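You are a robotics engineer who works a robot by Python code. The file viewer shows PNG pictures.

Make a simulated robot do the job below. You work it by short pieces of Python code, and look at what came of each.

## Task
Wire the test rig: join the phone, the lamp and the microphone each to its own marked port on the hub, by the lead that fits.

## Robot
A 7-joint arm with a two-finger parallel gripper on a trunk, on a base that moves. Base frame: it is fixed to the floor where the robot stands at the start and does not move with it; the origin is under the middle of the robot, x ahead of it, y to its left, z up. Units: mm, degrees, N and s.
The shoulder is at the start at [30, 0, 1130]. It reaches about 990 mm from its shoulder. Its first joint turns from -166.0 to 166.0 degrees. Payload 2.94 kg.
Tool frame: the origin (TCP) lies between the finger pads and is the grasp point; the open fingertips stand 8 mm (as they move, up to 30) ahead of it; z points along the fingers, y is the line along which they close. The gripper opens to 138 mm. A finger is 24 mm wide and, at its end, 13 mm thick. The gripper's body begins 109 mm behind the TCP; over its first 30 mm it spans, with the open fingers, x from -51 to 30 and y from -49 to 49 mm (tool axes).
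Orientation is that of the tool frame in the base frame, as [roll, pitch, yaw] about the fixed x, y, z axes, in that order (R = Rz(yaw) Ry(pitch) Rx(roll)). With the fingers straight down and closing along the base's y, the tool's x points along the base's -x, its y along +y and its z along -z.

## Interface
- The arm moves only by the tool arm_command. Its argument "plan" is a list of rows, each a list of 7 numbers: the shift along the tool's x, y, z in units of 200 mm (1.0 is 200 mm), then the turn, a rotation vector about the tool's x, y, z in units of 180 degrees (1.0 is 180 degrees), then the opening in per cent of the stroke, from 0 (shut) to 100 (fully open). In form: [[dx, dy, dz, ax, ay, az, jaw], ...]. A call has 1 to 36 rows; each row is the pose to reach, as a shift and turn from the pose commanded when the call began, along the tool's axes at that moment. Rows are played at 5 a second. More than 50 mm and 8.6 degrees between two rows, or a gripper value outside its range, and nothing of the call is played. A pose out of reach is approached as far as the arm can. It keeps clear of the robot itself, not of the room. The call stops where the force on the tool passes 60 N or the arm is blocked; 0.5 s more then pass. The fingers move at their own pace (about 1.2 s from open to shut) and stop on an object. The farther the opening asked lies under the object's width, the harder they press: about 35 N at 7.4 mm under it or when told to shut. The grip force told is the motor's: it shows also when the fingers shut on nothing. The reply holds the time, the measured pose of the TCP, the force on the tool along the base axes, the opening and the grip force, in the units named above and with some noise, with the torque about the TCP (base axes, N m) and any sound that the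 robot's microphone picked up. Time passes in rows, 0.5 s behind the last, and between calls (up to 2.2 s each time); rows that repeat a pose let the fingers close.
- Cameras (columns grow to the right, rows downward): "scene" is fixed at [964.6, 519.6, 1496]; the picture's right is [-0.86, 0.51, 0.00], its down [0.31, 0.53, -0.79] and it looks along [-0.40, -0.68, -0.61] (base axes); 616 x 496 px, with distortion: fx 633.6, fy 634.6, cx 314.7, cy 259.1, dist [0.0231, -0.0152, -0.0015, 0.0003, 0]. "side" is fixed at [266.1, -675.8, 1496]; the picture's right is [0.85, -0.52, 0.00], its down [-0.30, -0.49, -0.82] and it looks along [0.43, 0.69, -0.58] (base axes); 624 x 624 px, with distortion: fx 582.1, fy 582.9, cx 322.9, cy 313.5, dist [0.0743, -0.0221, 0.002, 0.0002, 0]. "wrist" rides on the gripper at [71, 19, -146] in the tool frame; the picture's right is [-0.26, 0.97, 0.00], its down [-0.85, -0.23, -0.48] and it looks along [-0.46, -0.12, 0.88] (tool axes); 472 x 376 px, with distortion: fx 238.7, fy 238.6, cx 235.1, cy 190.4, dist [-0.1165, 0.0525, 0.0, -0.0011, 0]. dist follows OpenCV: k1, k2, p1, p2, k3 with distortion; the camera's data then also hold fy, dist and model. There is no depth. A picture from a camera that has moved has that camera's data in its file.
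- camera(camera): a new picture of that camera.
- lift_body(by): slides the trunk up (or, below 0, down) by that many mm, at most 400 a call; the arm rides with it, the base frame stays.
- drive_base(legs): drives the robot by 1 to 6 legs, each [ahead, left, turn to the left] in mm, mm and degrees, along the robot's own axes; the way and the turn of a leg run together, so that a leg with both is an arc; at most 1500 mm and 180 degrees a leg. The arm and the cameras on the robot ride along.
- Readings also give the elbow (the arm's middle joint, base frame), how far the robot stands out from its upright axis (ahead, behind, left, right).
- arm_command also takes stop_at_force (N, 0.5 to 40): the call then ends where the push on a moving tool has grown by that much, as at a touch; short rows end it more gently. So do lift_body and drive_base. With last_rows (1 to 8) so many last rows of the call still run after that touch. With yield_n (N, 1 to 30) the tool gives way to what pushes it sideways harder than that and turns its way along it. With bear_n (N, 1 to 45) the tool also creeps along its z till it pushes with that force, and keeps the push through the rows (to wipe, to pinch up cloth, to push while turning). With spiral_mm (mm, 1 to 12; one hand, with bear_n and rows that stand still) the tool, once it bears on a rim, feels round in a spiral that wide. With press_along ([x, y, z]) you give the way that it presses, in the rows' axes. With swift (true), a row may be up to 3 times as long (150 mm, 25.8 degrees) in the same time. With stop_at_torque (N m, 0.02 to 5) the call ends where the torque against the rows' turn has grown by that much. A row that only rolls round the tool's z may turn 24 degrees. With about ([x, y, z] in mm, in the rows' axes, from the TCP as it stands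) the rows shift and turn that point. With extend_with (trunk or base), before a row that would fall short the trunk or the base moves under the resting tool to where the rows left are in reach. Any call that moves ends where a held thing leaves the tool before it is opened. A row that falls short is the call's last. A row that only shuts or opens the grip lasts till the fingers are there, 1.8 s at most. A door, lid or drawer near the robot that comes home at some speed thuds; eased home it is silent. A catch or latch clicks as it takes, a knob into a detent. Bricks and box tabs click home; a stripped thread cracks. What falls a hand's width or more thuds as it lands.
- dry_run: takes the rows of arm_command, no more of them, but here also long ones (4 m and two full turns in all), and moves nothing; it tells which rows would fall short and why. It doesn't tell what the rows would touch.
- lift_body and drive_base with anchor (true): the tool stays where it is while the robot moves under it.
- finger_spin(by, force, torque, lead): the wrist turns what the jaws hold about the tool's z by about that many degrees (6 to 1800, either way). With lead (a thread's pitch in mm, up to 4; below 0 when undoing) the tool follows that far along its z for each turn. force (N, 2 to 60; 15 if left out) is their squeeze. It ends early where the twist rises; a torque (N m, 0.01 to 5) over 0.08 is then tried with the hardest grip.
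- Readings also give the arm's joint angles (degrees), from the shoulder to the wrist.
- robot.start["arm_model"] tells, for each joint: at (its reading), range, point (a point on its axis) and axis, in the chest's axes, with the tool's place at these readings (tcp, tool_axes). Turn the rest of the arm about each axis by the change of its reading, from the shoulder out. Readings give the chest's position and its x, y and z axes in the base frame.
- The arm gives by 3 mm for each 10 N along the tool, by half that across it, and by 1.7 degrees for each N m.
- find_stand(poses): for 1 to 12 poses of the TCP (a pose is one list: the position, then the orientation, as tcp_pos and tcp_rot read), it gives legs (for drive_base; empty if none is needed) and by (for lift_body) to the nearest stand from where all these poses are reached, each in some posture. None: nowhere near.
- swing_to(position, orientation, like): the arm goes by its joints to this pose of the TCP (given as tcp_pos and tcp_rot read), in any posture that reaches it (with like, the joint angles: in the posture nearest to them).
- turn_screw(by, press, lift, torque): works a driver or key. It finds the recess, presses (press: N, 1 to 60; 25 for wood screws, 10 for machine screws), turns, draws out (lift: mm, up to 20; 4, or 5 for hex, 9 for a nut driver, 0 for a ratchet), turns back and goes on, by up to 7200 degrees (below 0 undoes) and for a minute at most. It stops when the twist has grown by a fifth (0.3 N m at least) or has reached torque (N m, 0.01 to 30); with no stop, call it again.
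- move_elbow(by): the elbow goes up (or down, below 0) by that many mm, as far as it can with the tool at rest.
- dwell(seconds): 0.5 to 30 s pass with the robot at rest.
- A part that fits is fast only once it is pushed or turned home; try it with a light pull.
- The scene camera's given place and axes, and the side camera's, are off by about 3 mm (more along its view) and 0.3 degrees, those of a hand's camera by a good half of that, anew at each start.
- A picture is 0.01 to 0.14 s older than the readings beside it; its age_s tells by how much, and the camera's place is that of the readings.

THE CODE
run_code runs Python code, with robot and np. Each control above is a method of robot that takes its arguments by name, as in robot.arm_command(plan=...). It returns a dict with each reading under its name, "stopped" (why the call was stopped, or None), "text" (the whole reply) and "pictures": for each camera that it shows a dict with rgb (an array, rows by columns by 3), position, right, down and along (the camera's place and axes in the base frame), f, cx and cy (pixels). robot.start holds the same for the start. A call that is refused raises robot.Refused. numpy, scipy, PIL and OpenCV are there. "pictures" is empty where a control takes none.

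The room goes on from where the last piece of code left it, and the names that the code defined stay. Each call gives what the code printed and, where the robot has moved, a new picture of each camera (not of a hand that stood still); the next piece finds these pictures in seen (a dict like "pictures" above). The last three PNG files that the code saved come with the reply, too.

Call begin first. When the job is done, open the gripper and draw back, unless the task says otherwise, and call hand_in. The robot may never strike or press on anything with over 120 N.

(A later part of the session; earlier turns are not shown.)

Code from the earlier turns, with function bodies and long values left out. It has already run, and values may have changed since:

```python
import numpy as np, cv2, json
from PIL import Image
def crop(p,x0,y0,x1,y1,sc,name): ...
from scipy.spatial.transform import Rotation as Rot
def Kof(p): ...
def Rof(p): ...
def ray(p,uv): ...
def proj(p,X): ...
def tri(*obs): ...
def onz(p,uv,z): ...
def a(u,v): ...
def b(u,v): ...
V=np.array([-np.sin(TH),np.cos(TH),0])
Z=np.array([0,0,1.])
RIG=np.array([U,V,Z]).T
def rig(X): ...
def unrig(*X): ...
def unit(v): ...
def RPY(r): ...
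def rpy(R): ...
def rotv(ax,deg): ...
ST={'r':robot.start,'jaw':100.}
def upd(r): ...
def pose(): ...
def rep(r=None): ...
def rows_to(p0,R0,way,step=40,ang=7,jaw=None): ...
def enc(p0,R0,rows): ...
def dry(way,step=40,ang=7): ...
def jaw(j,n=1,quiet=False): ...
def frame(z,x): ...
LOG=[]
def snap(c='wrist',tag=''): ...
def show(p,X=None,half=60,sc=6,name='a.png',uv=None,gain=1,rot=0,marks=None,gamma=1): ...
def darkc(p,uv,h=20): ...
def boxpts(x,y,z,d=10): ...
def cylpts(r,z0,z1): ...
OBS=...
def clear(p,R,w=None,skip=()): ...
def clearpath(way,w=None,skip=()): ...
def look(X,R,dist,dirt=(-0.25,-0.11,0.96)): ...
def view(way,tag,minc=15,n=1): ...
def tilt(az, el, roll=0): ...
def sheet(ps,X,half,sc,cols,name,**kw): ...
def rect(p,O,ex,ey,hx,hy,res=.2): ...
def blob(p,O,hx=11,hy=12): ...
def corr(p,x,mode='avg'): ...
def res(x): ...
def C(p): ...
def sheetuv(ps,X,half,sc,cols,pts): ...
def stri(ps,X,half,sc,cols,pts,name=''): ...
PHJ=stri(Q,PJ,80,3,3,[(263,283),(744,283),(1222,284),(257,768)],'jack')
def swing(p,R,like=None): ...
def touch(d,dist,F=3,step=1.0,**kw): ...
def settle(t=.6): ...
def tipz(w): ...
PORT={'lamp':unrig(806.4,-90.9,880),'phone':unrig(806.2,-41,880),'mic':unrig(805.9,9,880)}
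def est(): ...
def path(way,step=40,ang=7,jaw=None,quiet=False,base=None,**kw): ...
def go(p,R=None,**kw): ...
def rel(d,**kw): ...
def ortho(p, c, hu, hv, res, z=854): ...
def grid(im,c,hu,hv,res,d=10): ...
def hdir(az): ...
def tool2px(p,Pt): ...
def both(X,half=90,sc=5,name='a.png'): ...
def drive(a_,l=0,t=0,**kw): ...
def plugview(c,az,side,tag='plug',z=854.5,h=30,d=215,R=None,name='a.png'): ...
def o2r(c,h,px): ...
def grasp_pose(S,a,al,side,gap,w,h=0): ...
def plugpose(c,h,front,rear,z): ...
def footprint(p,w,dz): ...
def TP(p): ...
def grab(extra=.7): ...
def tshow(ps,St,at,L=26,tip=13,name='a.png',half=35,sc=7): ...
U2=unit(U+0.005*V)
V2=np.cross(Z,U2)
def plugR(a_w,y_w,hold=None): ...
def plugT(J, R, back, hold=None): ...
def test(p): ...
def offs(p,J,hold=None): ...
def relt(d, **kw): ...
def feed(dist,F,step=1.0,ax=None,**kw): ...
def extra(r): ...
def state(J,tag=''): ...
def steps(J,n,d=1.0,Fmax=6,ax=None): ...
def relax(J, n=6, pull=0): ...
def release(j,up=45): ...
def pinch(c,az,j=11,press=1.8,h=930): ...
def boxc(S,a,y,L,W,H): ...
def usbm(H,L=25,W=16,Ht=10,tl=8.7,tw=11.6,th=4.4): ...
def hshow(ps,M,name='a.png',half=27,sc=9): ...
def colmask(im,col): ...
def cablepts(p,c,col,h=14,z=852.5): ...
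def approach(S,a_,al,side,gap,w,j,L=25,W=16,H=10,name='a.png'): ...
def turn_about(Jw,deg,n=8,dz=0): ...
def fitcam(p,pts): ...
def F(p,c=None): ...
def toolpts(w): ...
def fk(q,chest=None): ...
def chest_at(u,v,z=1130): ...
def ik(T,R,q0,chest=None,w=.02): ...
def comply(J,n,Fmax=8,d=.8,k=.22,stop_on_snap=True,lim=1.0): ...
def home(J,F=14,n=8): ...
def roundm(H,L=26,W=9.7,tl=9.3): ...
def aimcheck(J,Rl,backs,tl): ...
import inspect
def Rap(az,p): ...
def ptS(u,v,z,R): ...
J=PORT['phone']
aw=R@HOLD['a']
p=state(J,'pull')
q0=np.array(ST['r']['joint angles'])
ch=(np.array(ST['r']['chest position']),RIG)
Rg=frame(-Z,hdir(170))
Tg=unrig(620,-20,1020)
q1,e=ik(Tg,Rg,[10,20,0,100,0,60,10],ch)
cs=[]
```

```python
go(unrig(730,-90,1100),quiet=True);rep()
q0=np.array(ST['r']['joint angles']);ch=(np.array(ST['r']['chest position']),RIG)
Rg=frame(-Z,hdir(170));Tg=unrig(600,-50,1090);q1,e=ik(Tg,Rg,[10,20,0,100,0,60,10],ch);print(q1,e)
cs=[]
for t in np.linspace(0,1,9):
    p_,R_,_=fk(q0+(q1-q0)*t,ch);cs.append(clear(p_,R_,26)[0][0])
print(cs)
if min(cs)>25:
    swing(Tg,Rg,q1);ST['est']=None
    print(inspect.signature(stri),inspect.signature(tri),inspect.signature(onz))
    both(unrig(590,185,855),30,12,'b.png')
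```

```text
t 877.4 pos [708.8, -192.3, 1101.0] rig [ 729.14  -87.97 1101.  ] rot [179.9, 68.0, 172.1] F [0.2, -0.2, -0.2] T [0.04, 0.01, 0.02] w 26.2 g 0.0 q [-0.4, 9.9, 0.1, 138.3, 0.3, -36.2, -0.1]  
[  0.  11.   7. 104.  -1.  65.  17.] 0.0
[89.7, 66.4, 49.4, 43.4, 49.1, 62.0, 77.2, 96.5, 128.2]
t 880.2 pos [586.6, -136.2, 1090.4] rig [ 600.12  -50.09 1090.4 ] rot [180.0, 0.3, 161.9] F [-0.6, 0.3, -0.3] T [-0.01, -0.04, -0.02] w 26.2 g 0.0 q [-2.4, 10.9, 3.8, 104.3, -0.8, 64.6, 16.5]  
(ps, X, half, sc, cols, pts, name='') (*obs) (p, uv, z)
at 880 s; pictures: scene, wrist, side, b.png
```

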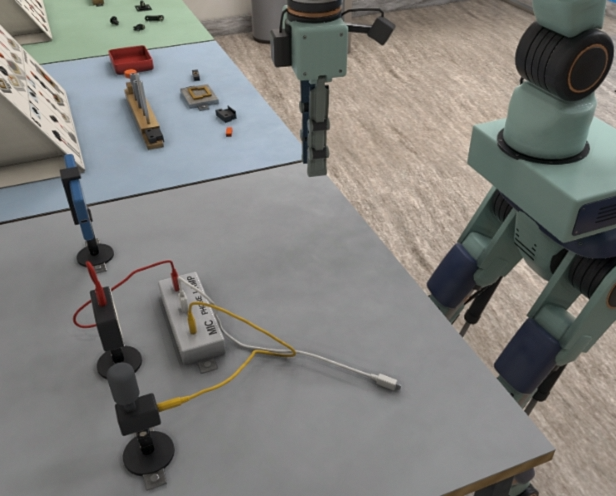

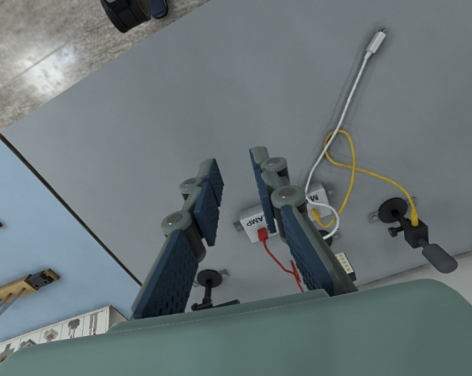

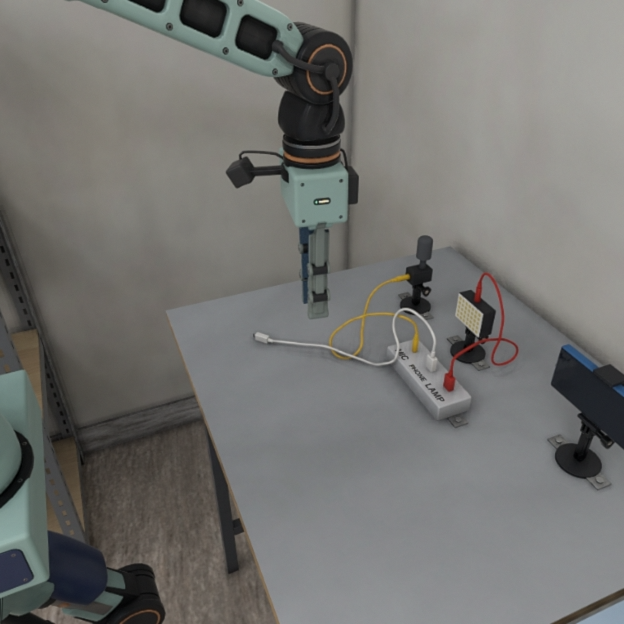

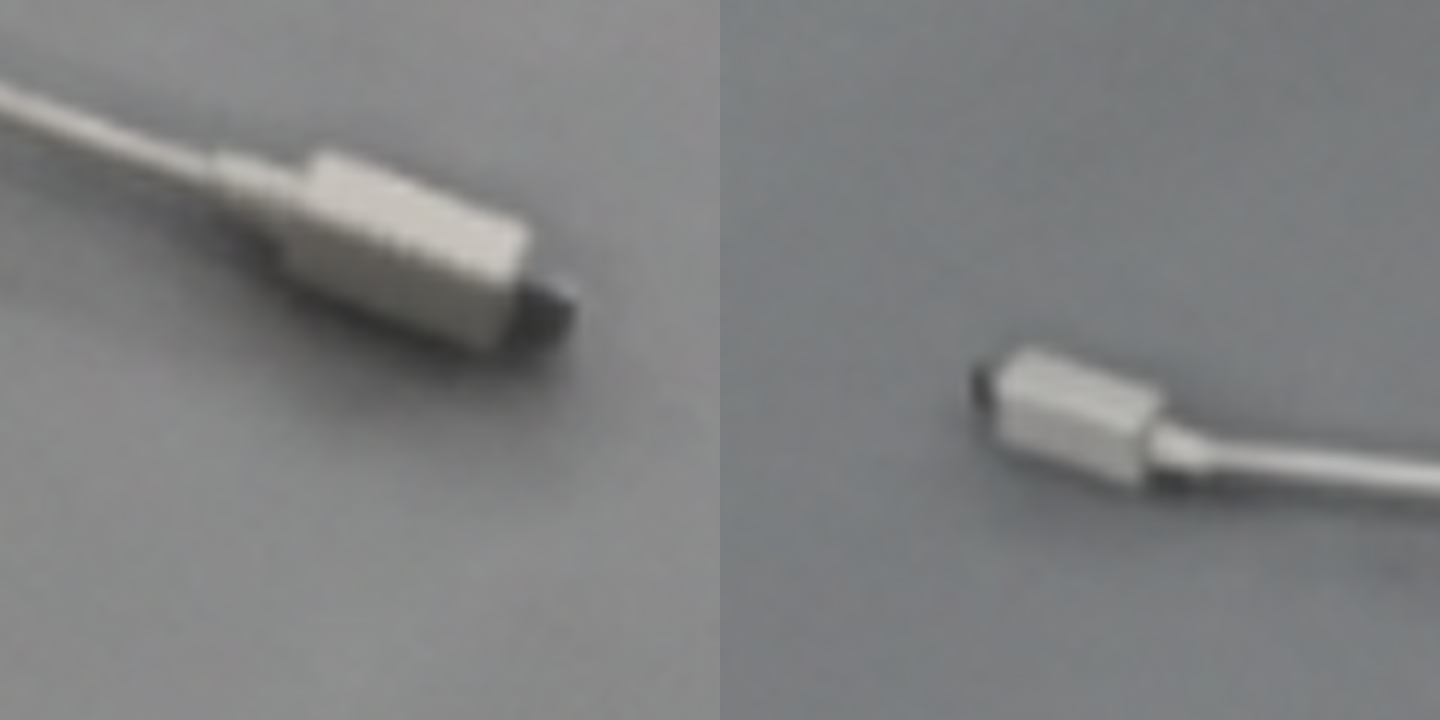

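```python
both(unrig(695,80,865),45,8,'b.png')
pw=C(snap());cC=rig(onz(pw,np.array([376.,42.]),857.));print(cC)
cC=tuple(np.round(np.ravel(cC)[:2]));jaw(50,1,quiet=True)
p=plugview(cC,135,1,'wC',z=862.5,h=25)
show(C(p),unrig(695,80,865),60,7,'c.png')
```

```text
[587.15 173.05 857.  ]
wC 219 (26.9, 'fing2', 'yelA') err [-0.08  2.05 -0.61] [-24.2, 33.3, 3.8, 100.2, -2.7, 46.9, 74.7] 
c.png origin 214 172 scale 7
at 884 s; pictures: scene, wrist, side, b.png, a.png, c.png
```

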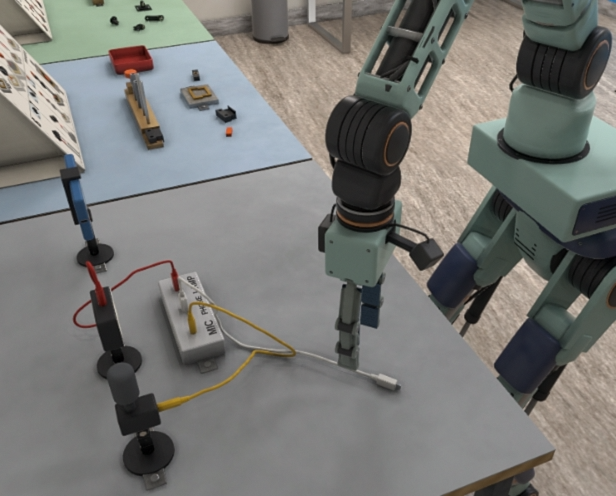

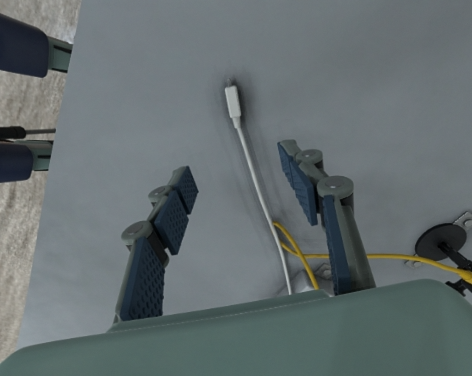

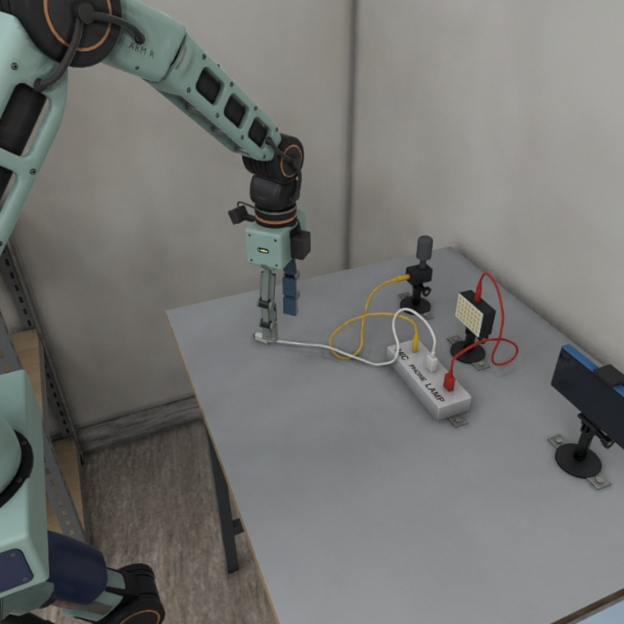

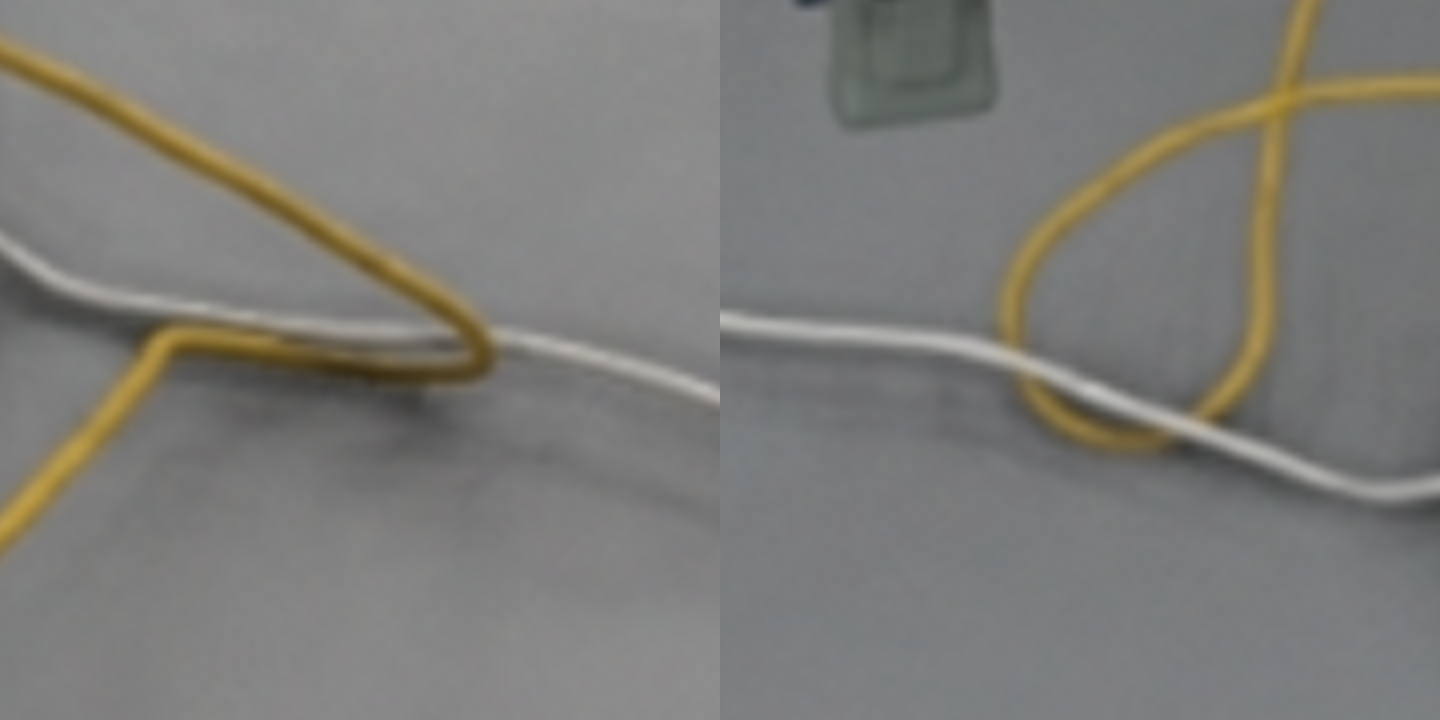

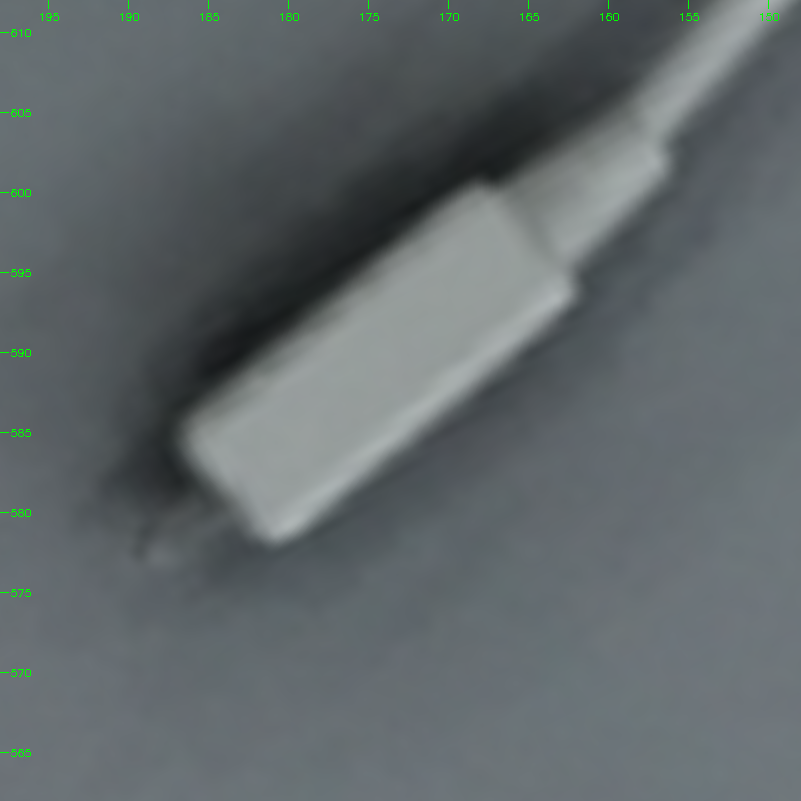

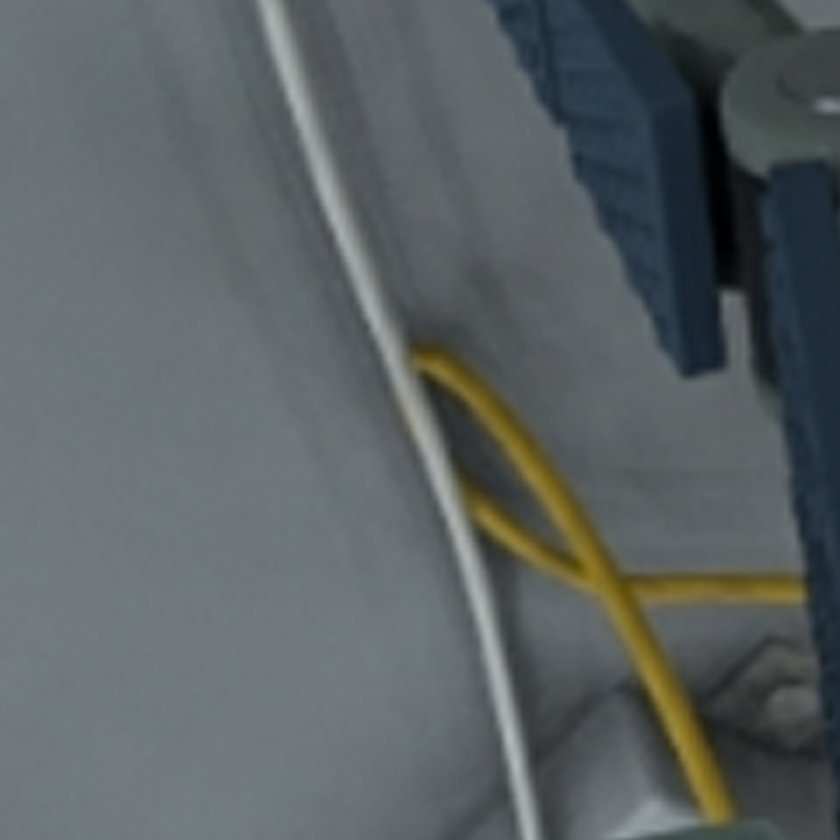

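```python
S,a_=plugpose(cC,25,[(172,432),(268,552)],[(487,175),(582,295)],856.3)
B=boxc(S,a_,np.cross(Z,a_),24.4,8.7,12.6)
a1=snap('scene');b1=LOG[-5] 
for i in range(-9,0): print(i,LOG[i]['cam'],LOG[i]['tag'])
sc_=[l for l in LOG[-9:] if l['cam']=='scene'][-1];sd_=[l for l in LOG[-9:] if l['cam']=='side'][-1]
wr=[l for l in LOG[-9:] if l['cam']=='wrist']
Image.fromarray(np.hstack([show(F(sc_),S-10*a_,20,13,None,marks=B),show(F(sd_),S-10*a_,20,13,None,marks=B),show(C(wr[-2]),S-10*a_,20,13,None,marks=B)])).save('a.png')
T,R=grasp_pose(S,a_,2,1,2.5,10);H={'S':R.T@(S-T),'a':R.T@a_};print(H)
Rp=plugR(-V2,-Z,H);print(rig(Rp.T));J=PHJ
for back in (0,30,45):
    Tp=plugT(J,Rp,back,H);print(back,rig(Tp),clear(Tp,Rp,14)[:4])
for bu,bv in [(137,-99),(137,-170),(180,-170),(100,-170)]:
    print(bu,bv,ik(plugT(J,Rp,0,H),Rp,[0,40,0,110,0,-60,-90],chest_at(bu,bv,1130)))
```

```text
shoulder [581.25 184.25] len 25.38448483449093 az 129.25466711304637
-9 scene 
-8 side 
-7 scene 
-6 side 
-5 scene 
-4 side 
-3 wrist 
-2 wrist wC
-1 scene 
{'S': array([14.69,  0.  , 23.1 ]), 'a': array([1.  , 0.  , 0.03])}
[[-0.03 -1.    0.  ]
 [ 0.   -0.   -1.  ]
 [ 1.   -0.03  0.  ]]
0 [ 887.33 -169.58  969.55] [(2.6, 'fing', 'phone'), (16.4, 'fing2', 'phone'), (27.7, 'body', 'redA'), (28.5, 'fing2', 'phstand')]
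30 [ 887.18 -139.58  969.55] [(21.8, 'body', 'redA'), (23.1, 'fing2', 'redA'), (32.6, 'fing', 'phone'), (34.6, 'body', 'whA')]
45 [ 887.1  -124.58  969.55] [(8.1, 'fing2', 'redA'), (19.6, 'body', 'whA'), (21.0, 'body', 'redA'), (39.6, 'body', 'hub')]
137 -99 (array([  6.,  57.,  -2., 106.,  -6., -74., -86.]), 0.0)
137 -170 (array([ -1.,  57.,   0., 107.,   3., -74., -91.]), 0.0)
180 -170 (array([ -1.,  55.,   0., 116.,   3., -81., -91.]), 0.0)
100 -170 (array([ -1.,  59.,   0.,  99.,   3., -69., -91.]), 0.0)
at 884 s; pictures: a.png
```

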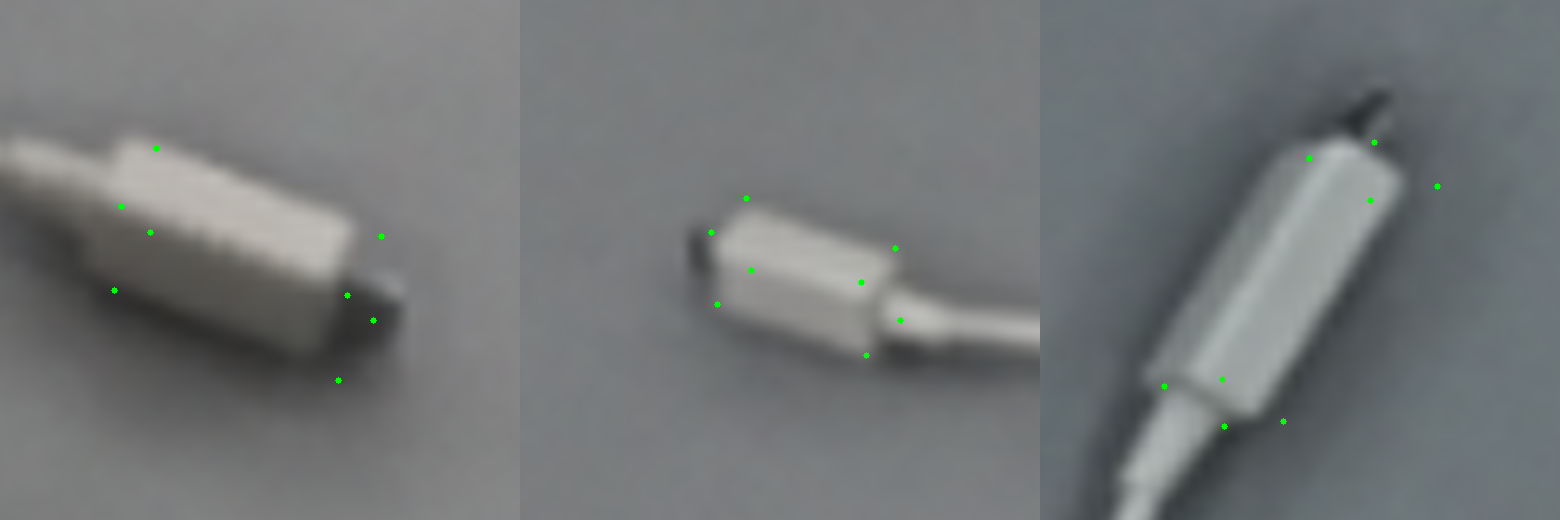

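```python
S=S-1.0*V
T,R,p=approach(S,a_,2,1,2.5,10,15,L=24.4,W=8.7,H=12.6)
Image.fromarray(grid(ortho(p,cC,25,25,25/400,862.5),cC,25,25,25/400,5)).save('b.png');rep()
```

```text
every row is in reach ((15.3, 'fing', 'table'), 5, 6)
t 885.8 pos [607.9, 84.7, 896.1] rig [589.31 171.57 896.1 ] rot [-179.8, -2.1, 121.0] F [-0.1, -0.4, -0.7] T [-0.02, -0.01, 0.01] w 20.8 g 0.0 q [-28.2, 36.4, 3.7, 101.7, -0.1, 42.5, 82.1]  
a.png origin 192 117 scale 8
t 886.4 pos [608.0, 84.7, 896.4] rig [589.4  171.58 896.4 ] rot [-179.9, -2.1, 121.0] F [-1.3, 0.5, 0.1] T [0.0, 0.02, -0.02] w 20.8 g 0.1 q [-28.2, 36.3, 3.7, 101.7, -0.1, 42.4, 82.1]
at 886 s; pictures: scene, wrist, side, a.png, b.png
```

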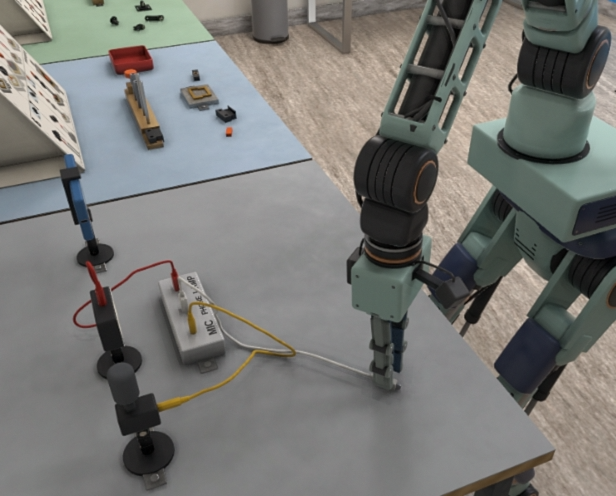

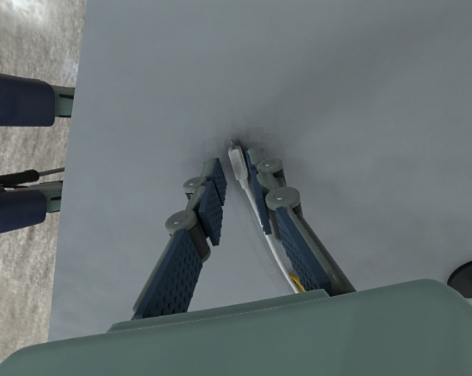

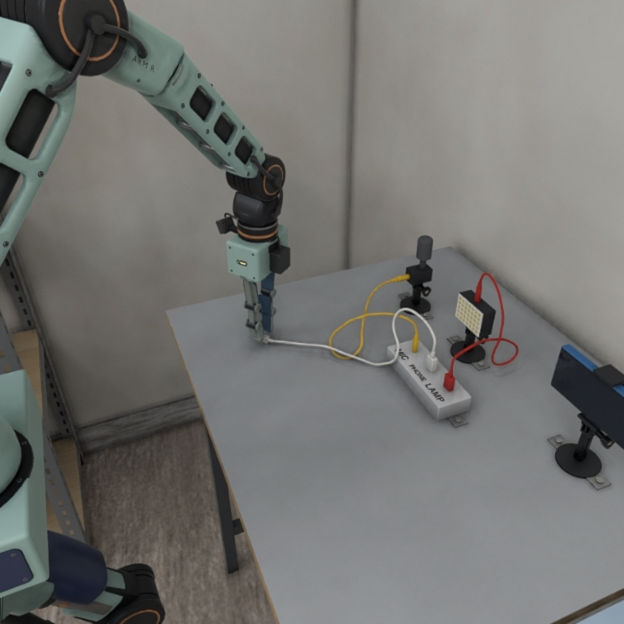

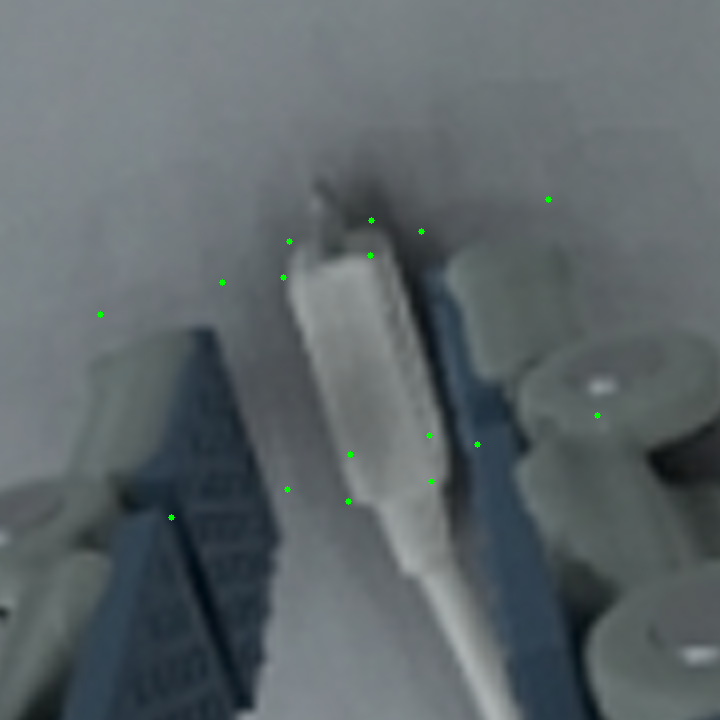

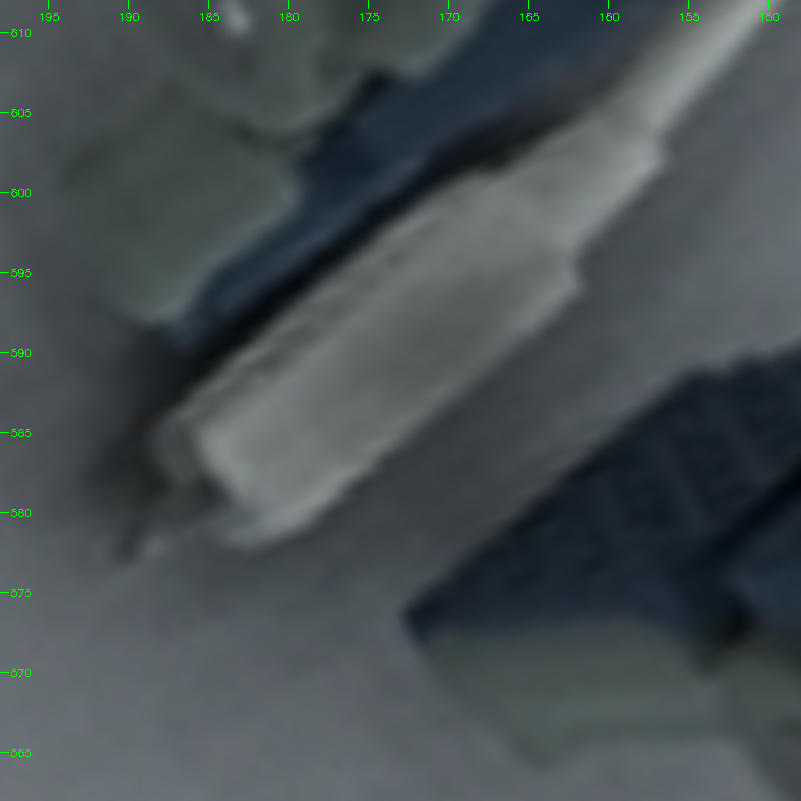

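```python
d=0.9*R[:,1]-0.5*a_;S=S+d;relt(d,quiet=True)
g0,g1=grab(.6)
T,R=test(g1);St=R.T@(S-T);at=R.T@a_;print(St,at)
HOLD={'S':np.array([St[0],.55,St[2]]),'a':unit([at[0],0,at[2]])}
rel([0,0,4],step=2,quiet=True);settle();g2=snap();rep()
MC=lambda: usbm(HOLD,24.4,8.7,12.6,6,2.6,8.3)
hshow([g0,g1,g2],MC(),half=22,sc=11)
```

```text
t 890.3 pos [610.7, 84.3, 880.2] rig [592.13 171.58 880.2 ] rot [-179.9, -2.1, 121.0] F [0.2, 0.1, 0.8] T [-0.01, 0.01, 0.0] w 20.8 g 0.0 q [-28.2, 38.1, 3.5, 101.7, -0.1, 40.7, 81.8] STOP stopped in row 10: the force on the tool changed by as much as was asked; the commanded pose now lies on the row's line, as far along as the tool got
F [-0.48 -1.01  2.35]
t 892.7 pos [608.1, 85.4, 878.8] rig [589.4  172.29 878.8 ] rot [-179.9, -2.0, 120.9] F [-0.1, 0.3, -0.7] T [-0.01, 0.04, -0.02] w 10.0 g 34.5 q [-28.4, 38.2, 3.4, 101.6, -0.2, 40.6, 82.1]  
F [-0.03  0.01 -0.17]
[13.    0.72 22.88] [ 1.   -0.    0.03]
t 894.7 pos [609.4, 83.7, 882.8] rig [590.93 170.79 882.8 ] rot [-179.9, -2.0, 120.9] F [0.0, -0.1, -0.2] T [0.0, 0.02, -0.01] w 10.0 g 35.2 q [-28.3, 37.8, 3.4, 101.5, -0.2, 41.1, 82.0]
at 895 s; pictures: scene, wrist, side, a.png
```

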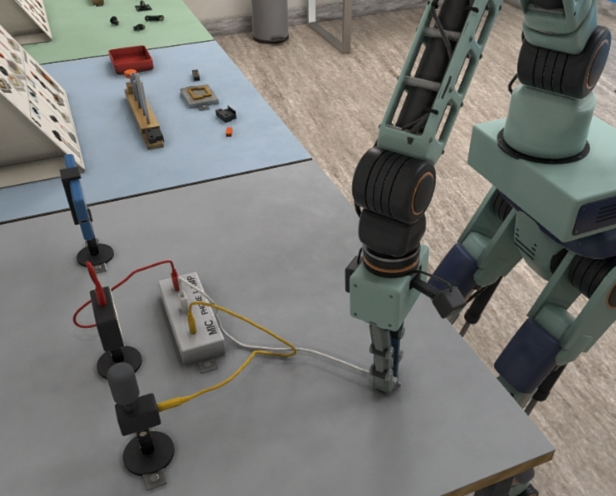

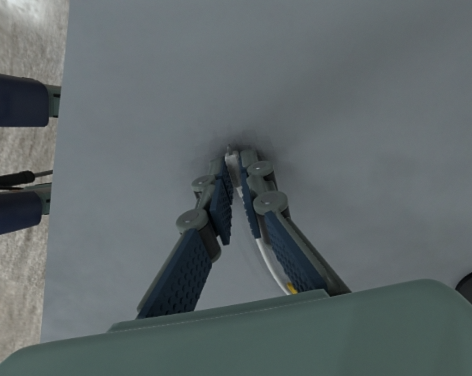

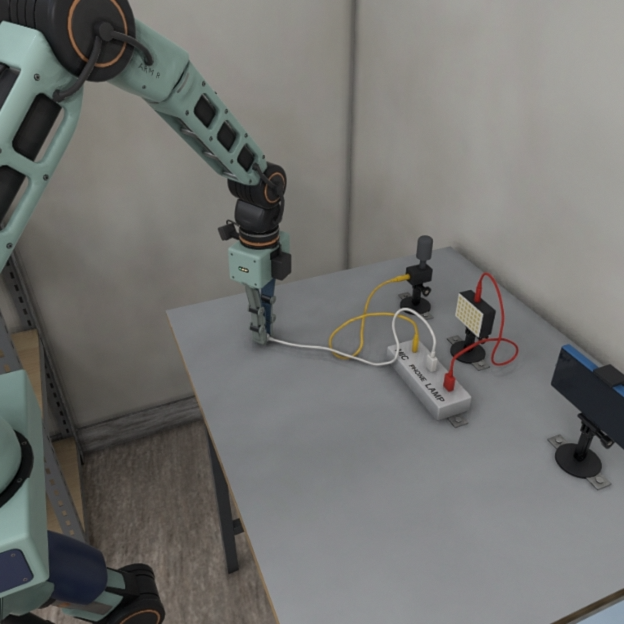

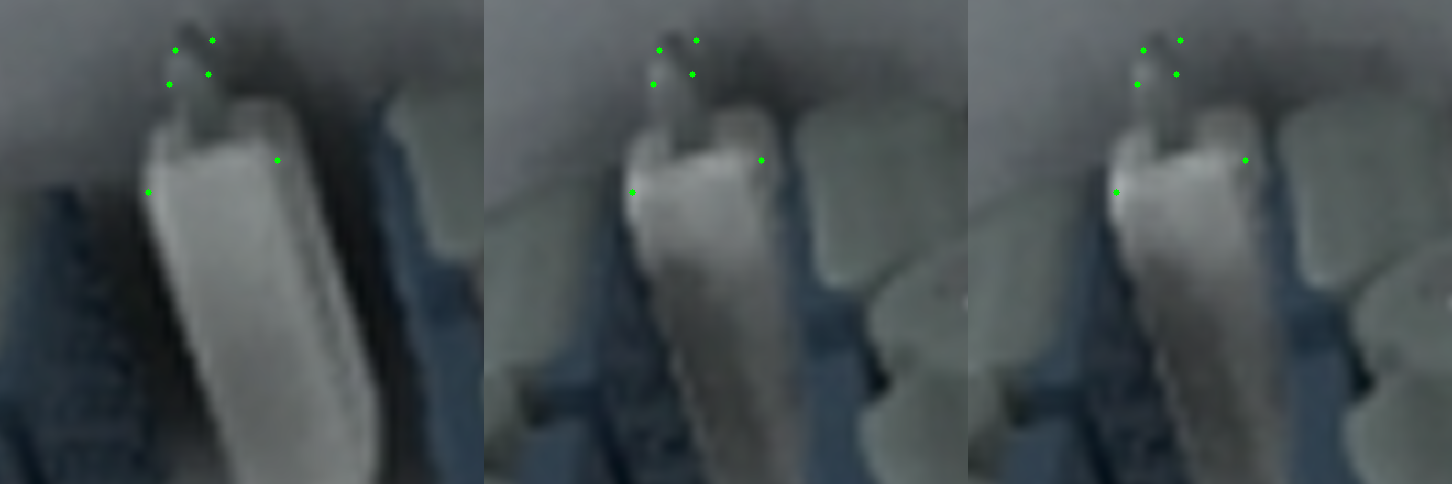

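```python
HOLD['S']=np.array([13.8,.3,22.9])
print(np.degrees(Rot.from_matrix(pose()[1].T@Rap(129.3,0)).magnitude()))
rel([0,0,15],step=4,quiet=True);print(ST['r']['width'])
way=[]
for az,r_,z in [(137,315,900),(160,300,930),(185,290,950),(210,290,960),(235,280,970)]:
    c=rig(PORT['phone']+r_*hdir(az));R=Rap(az,0);way.append((ptS(c[0],c[1],z,R),R))
print(dry(way),clearpath(way,10))
path(way,step=14,ang=4);settle();g3=snap();hshow([g2,g3],MC(),half=22,sc=11)
```

```text
0.1447797825917954
10.0
every row is in reach ((31.1, 'fing', 'table'), 0, 36)
t 904.3 pos [610.4, -352.8, 992.3] rig [ 654.94 -260.99  992.3 ] rot [-179.9, -1.8, -133.7] F [-0.9, 0.1, -0.4] T [0.02, 0.0, 0.0] w 10.0 g 35.2 q [26.1, 29.7, 10.7, 94.6, -8.3, 56.9, -66.7]
at 905 s; pictures: scene, wrist, side, a.png
```

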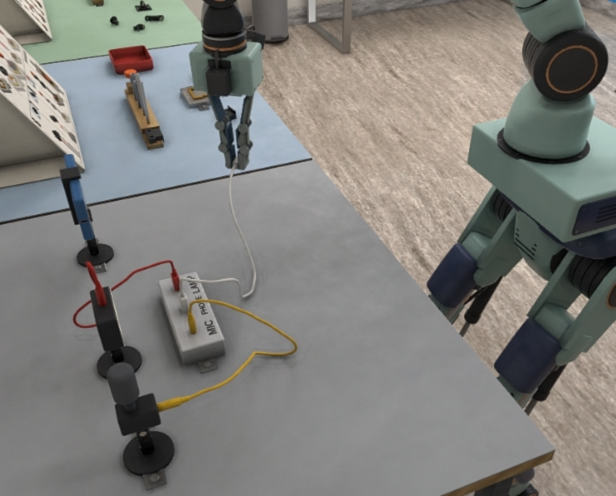

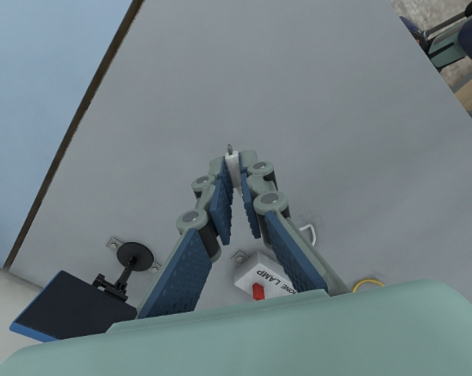

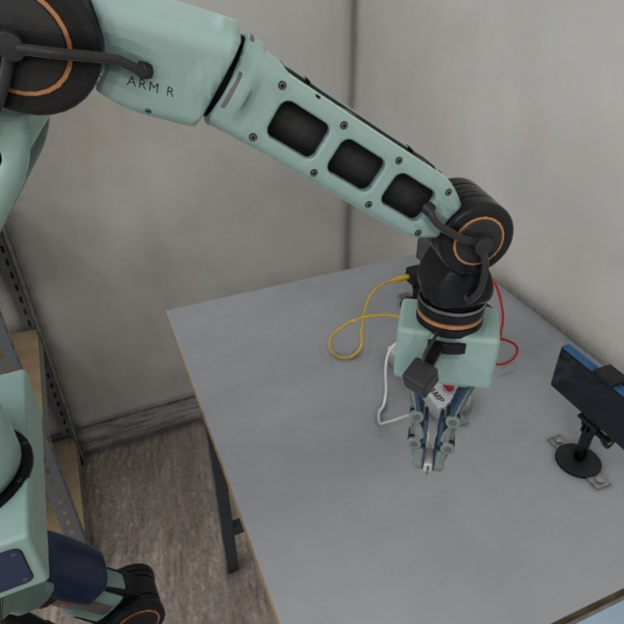

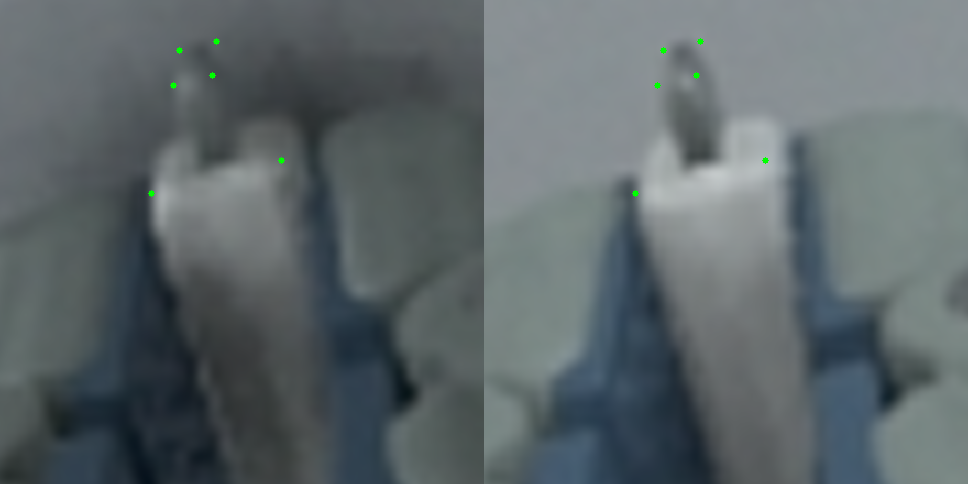

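```python
HOLD['S']=np.array([13.8,.55,22.9]);J=PHJ
R=Rap(270,0);way=[(ptS(690,-270,1050,R),R)]
print(dry(way),clearpath(way,10));path(way,step=14,ang=4)
Rp=plugR(-V2,-Z);q0=np.array(ST['r']['joint angles']);ch=(np.array(ST['r']['chest position']),RIG)
Tg=ptS(815,-240,1070,Rp);q1,e=ik(Tg,Rp,[20,35,0,130,-20,-75,-85],ch);print(q1,e)
cs=[]
for t in np.linspace(0,1,9):
    p_,R_,_=fk(q0+(q1-q0)*t,ch);c=clear(p_,R_,10)[0];cs.append(c[0]);print(rig(p_),c,round(np.linalg.norm(p_-unrig(806,-41,913))))
if min(cs)>30:
    swing(Tg,Rp,q1);ST['est']=None;settle();g4=snap();hshow([g3,g4],MC(),half=22,sc=11)
```

```text
every row is in reach ((124.9, 'fing', 'table'), 0, 7)
t 907.3 pos [645.4, -352.5, 1073.0] rig [ 689.53 -255.64 1073.  ] rot [-179.7, -2.0, -98.7] F [0.0, 0.2, 0.5] T [0.01, -0.03, 0.03] w 10.0 g 34.9 q [29.3, 29.5, 18.6, 81.8, -11.6, 69.7, -98.5]  
[ 20.  37.   0. 127. -18. -75. -85.] 0.0
[ 690.34 -258.14 1073.1 ] (193.8, 'fing2', 'phone') 294
[ 735.15 -269.01 1035.45] (142.7, 'fing2', 'phone') 268
[ 773.61 -276.19 1009.7 ] (98.2, 'fing', 'phstand') 256
[ 804.06 -278.88  995.72] (66.5, 'fing', 'phone') 252
[ 824.98 -276.87  993.01] (43.3, 'fing', 'phone') 250
[ 835.06 -270.49 1000.79] (32.3, 'fing', 'phone') 247
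[ 833.31 -260.59 1017.97] (35.5, 'fing', 'phone') 245
[ 819.09 -248.33 1043.25] (57.5, 'fing', 'phone') 245
[ 792.22 -235.02 1075.09] (91.1, 'fing', 'phone') 253
t 911.3 pos [751.0, -338.4, 1071.1] rig [ 791.98 -226.44 1071.1 ] rot [-90.2, -0.1, -99.9] F [0.7, 0.0, -0.3] T [0.01, 0.0, 0.03] w 10.0 g 35.4 q [18.8, 37.6, -0.8, 126.9, -18.3, -75.3, -84.8]
at 912 s; pictures: scene, wrist, side, a.png
```

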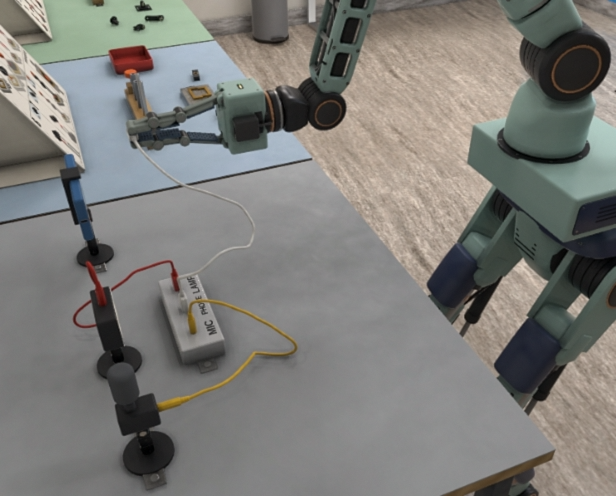

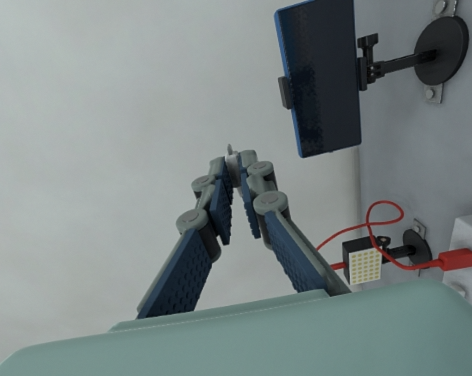

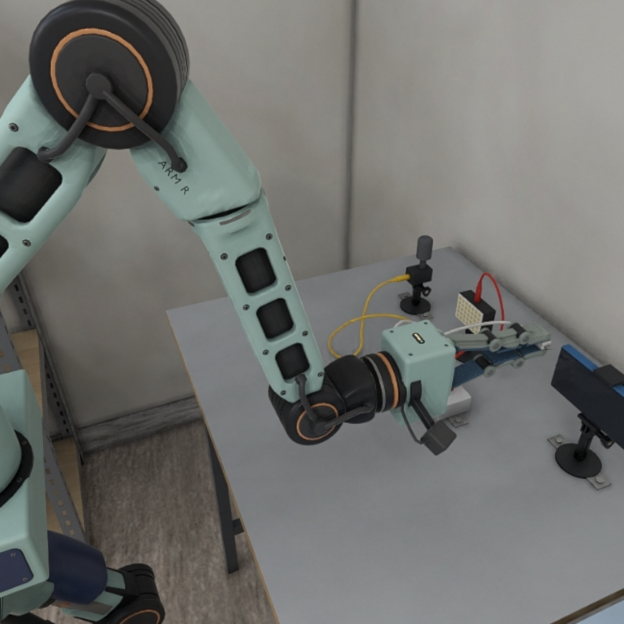

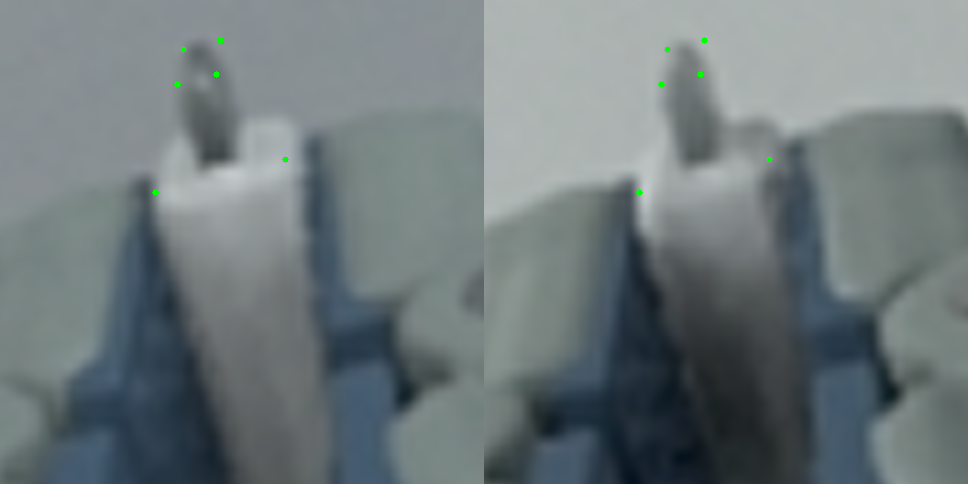

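```python
OBS.pop('whA')
way=[(ptS(840,-160,1030,Rp),Rp),(ptS(900,-153,990,Rp),Rp),(plugT(J,Rp,32),Rp)]
print(dry(way+[(plugT(J,Rp,0),Rp)]),clearpath(way,10))
path(way,step=8,stop_at_force=4)
aimcheck(J,Rp,(32,20),6)
both(J+8*V,30,12,'b.png')
```

```text
every row is in reach ((21.4, 'body', 'redA'), 13, 14)
t 920.2 pos [858.5, -265.0, 969.2] rig [ 887.76 -138.29  969.2 ] rot [-89.9, 0.3, -99.9] F [0.4, 1.2, -0.8] T [-0.02, 0.0, -0.01] w 10.0 g 34.7 q [8.7, 58.0, 4.6, 106.6, -4.6, -74.4, -92.4]  
32 socket-shoulder [  0.15 -31.68   1.09] axis [ 0.01 -1.   -0.01] F [-0.44  0.14 -0.15] T [0.03 0.01 0.03] w 10.0
20 socket-shoulder [ -0.84 -21.25  -0.26] axis [ 0.01 -1.    0.  ] F [ 0.08  0.07 -0.18] T [ 0.   -0.01  0.  ] w 10.0
t 923.0 pos [857.3, -276.9, 970.5] rig [ 888.29 -150.24  970.5 ] rot [-90.1, -0.2, -99.8] F [-0.9, -0.8, -0.5] T [0.0, -0.01, 0.0] w 10.0 g 34.9 q [9.4, 57.7, 3.8, 106.6, -5.8, -73.9, -91.8]
at 923 s; pictures: scene, wrist, side, a.png, b.png
```

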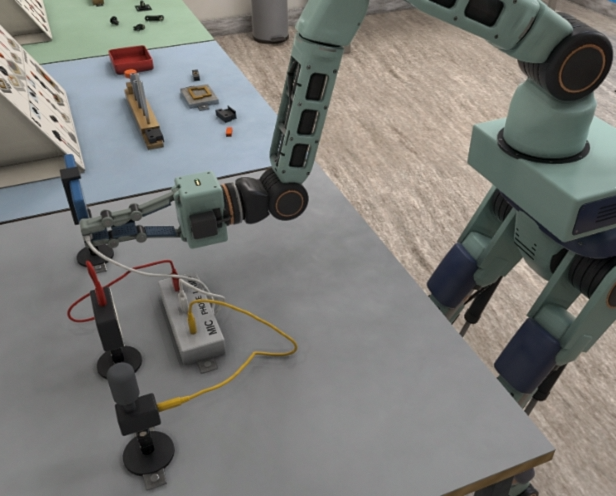

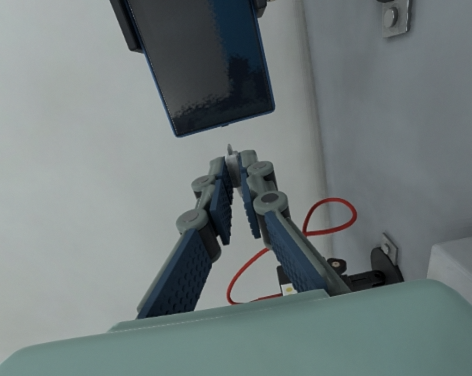

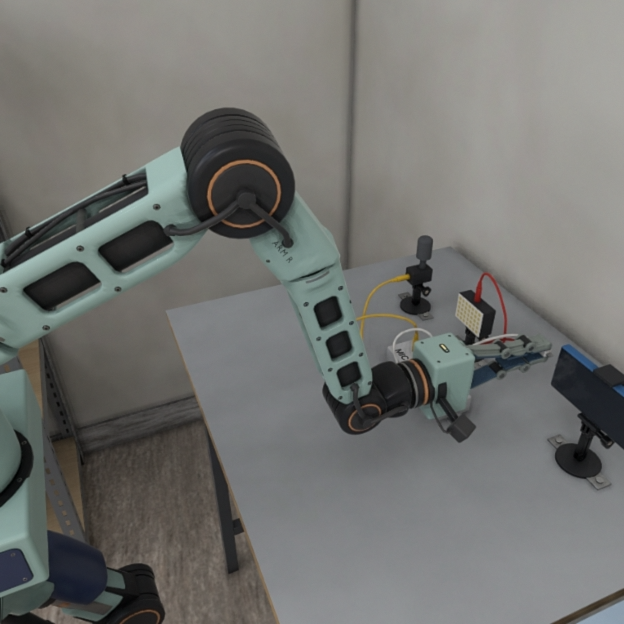

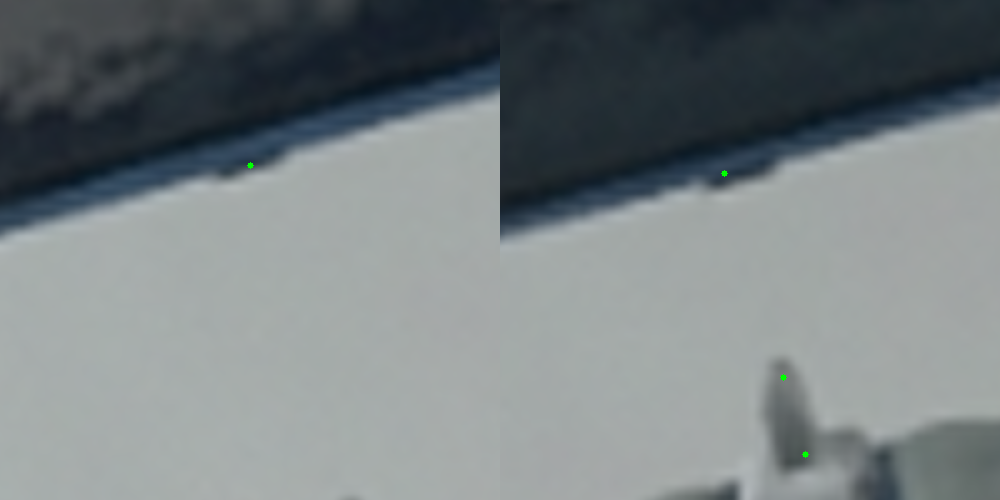

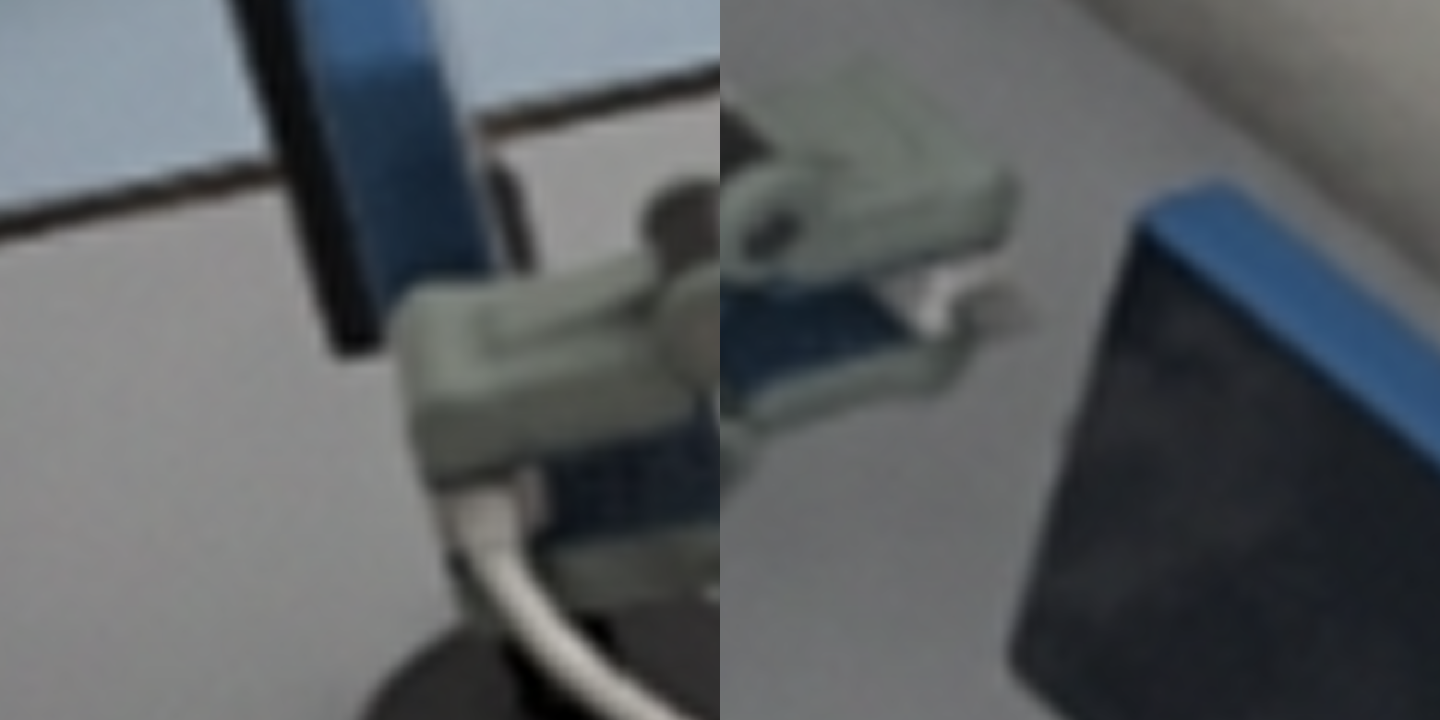

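```python
relt(-1.0*Z-10.5*V2,step=3,stop_at_force=3,quiet=True)
p=state(J,'10');T,R=test(p);aw=R@HOLD['a'];ax=[T+R@(HOLD['S']+l*HOLD['a']) for l in (0,6)];Pz=ax[0]+((J-ax[0])@aw)*aw
show(C(p),J-6*aw,22,16,'a.png',marks=[Pz,*ax],gamma=.8)
ps=[snap('scene') for i in range(4)];pm=F(ps[0]);pm['rgb']=np.mean([q['rgb'] for q in ps],0)
mk=[J+s_*6*U2+h_*Z for s_ in (1,-1) for h_ in (35,20)]+[T+R@(HOLD['S']-24.4*HOLD['a']+[0,0,s_*6.3]) for s_ in (1,-1)]+[T+R@(HOLD['S']-34*HOLD['a'])]
show(pm,J+8*V+8*Z,26,17,'b.png',marks=mk);print(rig(J))
```

```text
10 socket-shoulder [  0.4  -10.47   0.69] axis [ 0.01 -1.    0.  ] F [-0.57  0.28 -0.29] T [-0.01  0.01  0.04] w 10.0
a.png origin 206 125 scale 16
b.png origin 57 193 scale 17
[ 909.98 -184.96  969.55]
at 925 s; pictures: scene, wrist, side, a.png, b.png
```

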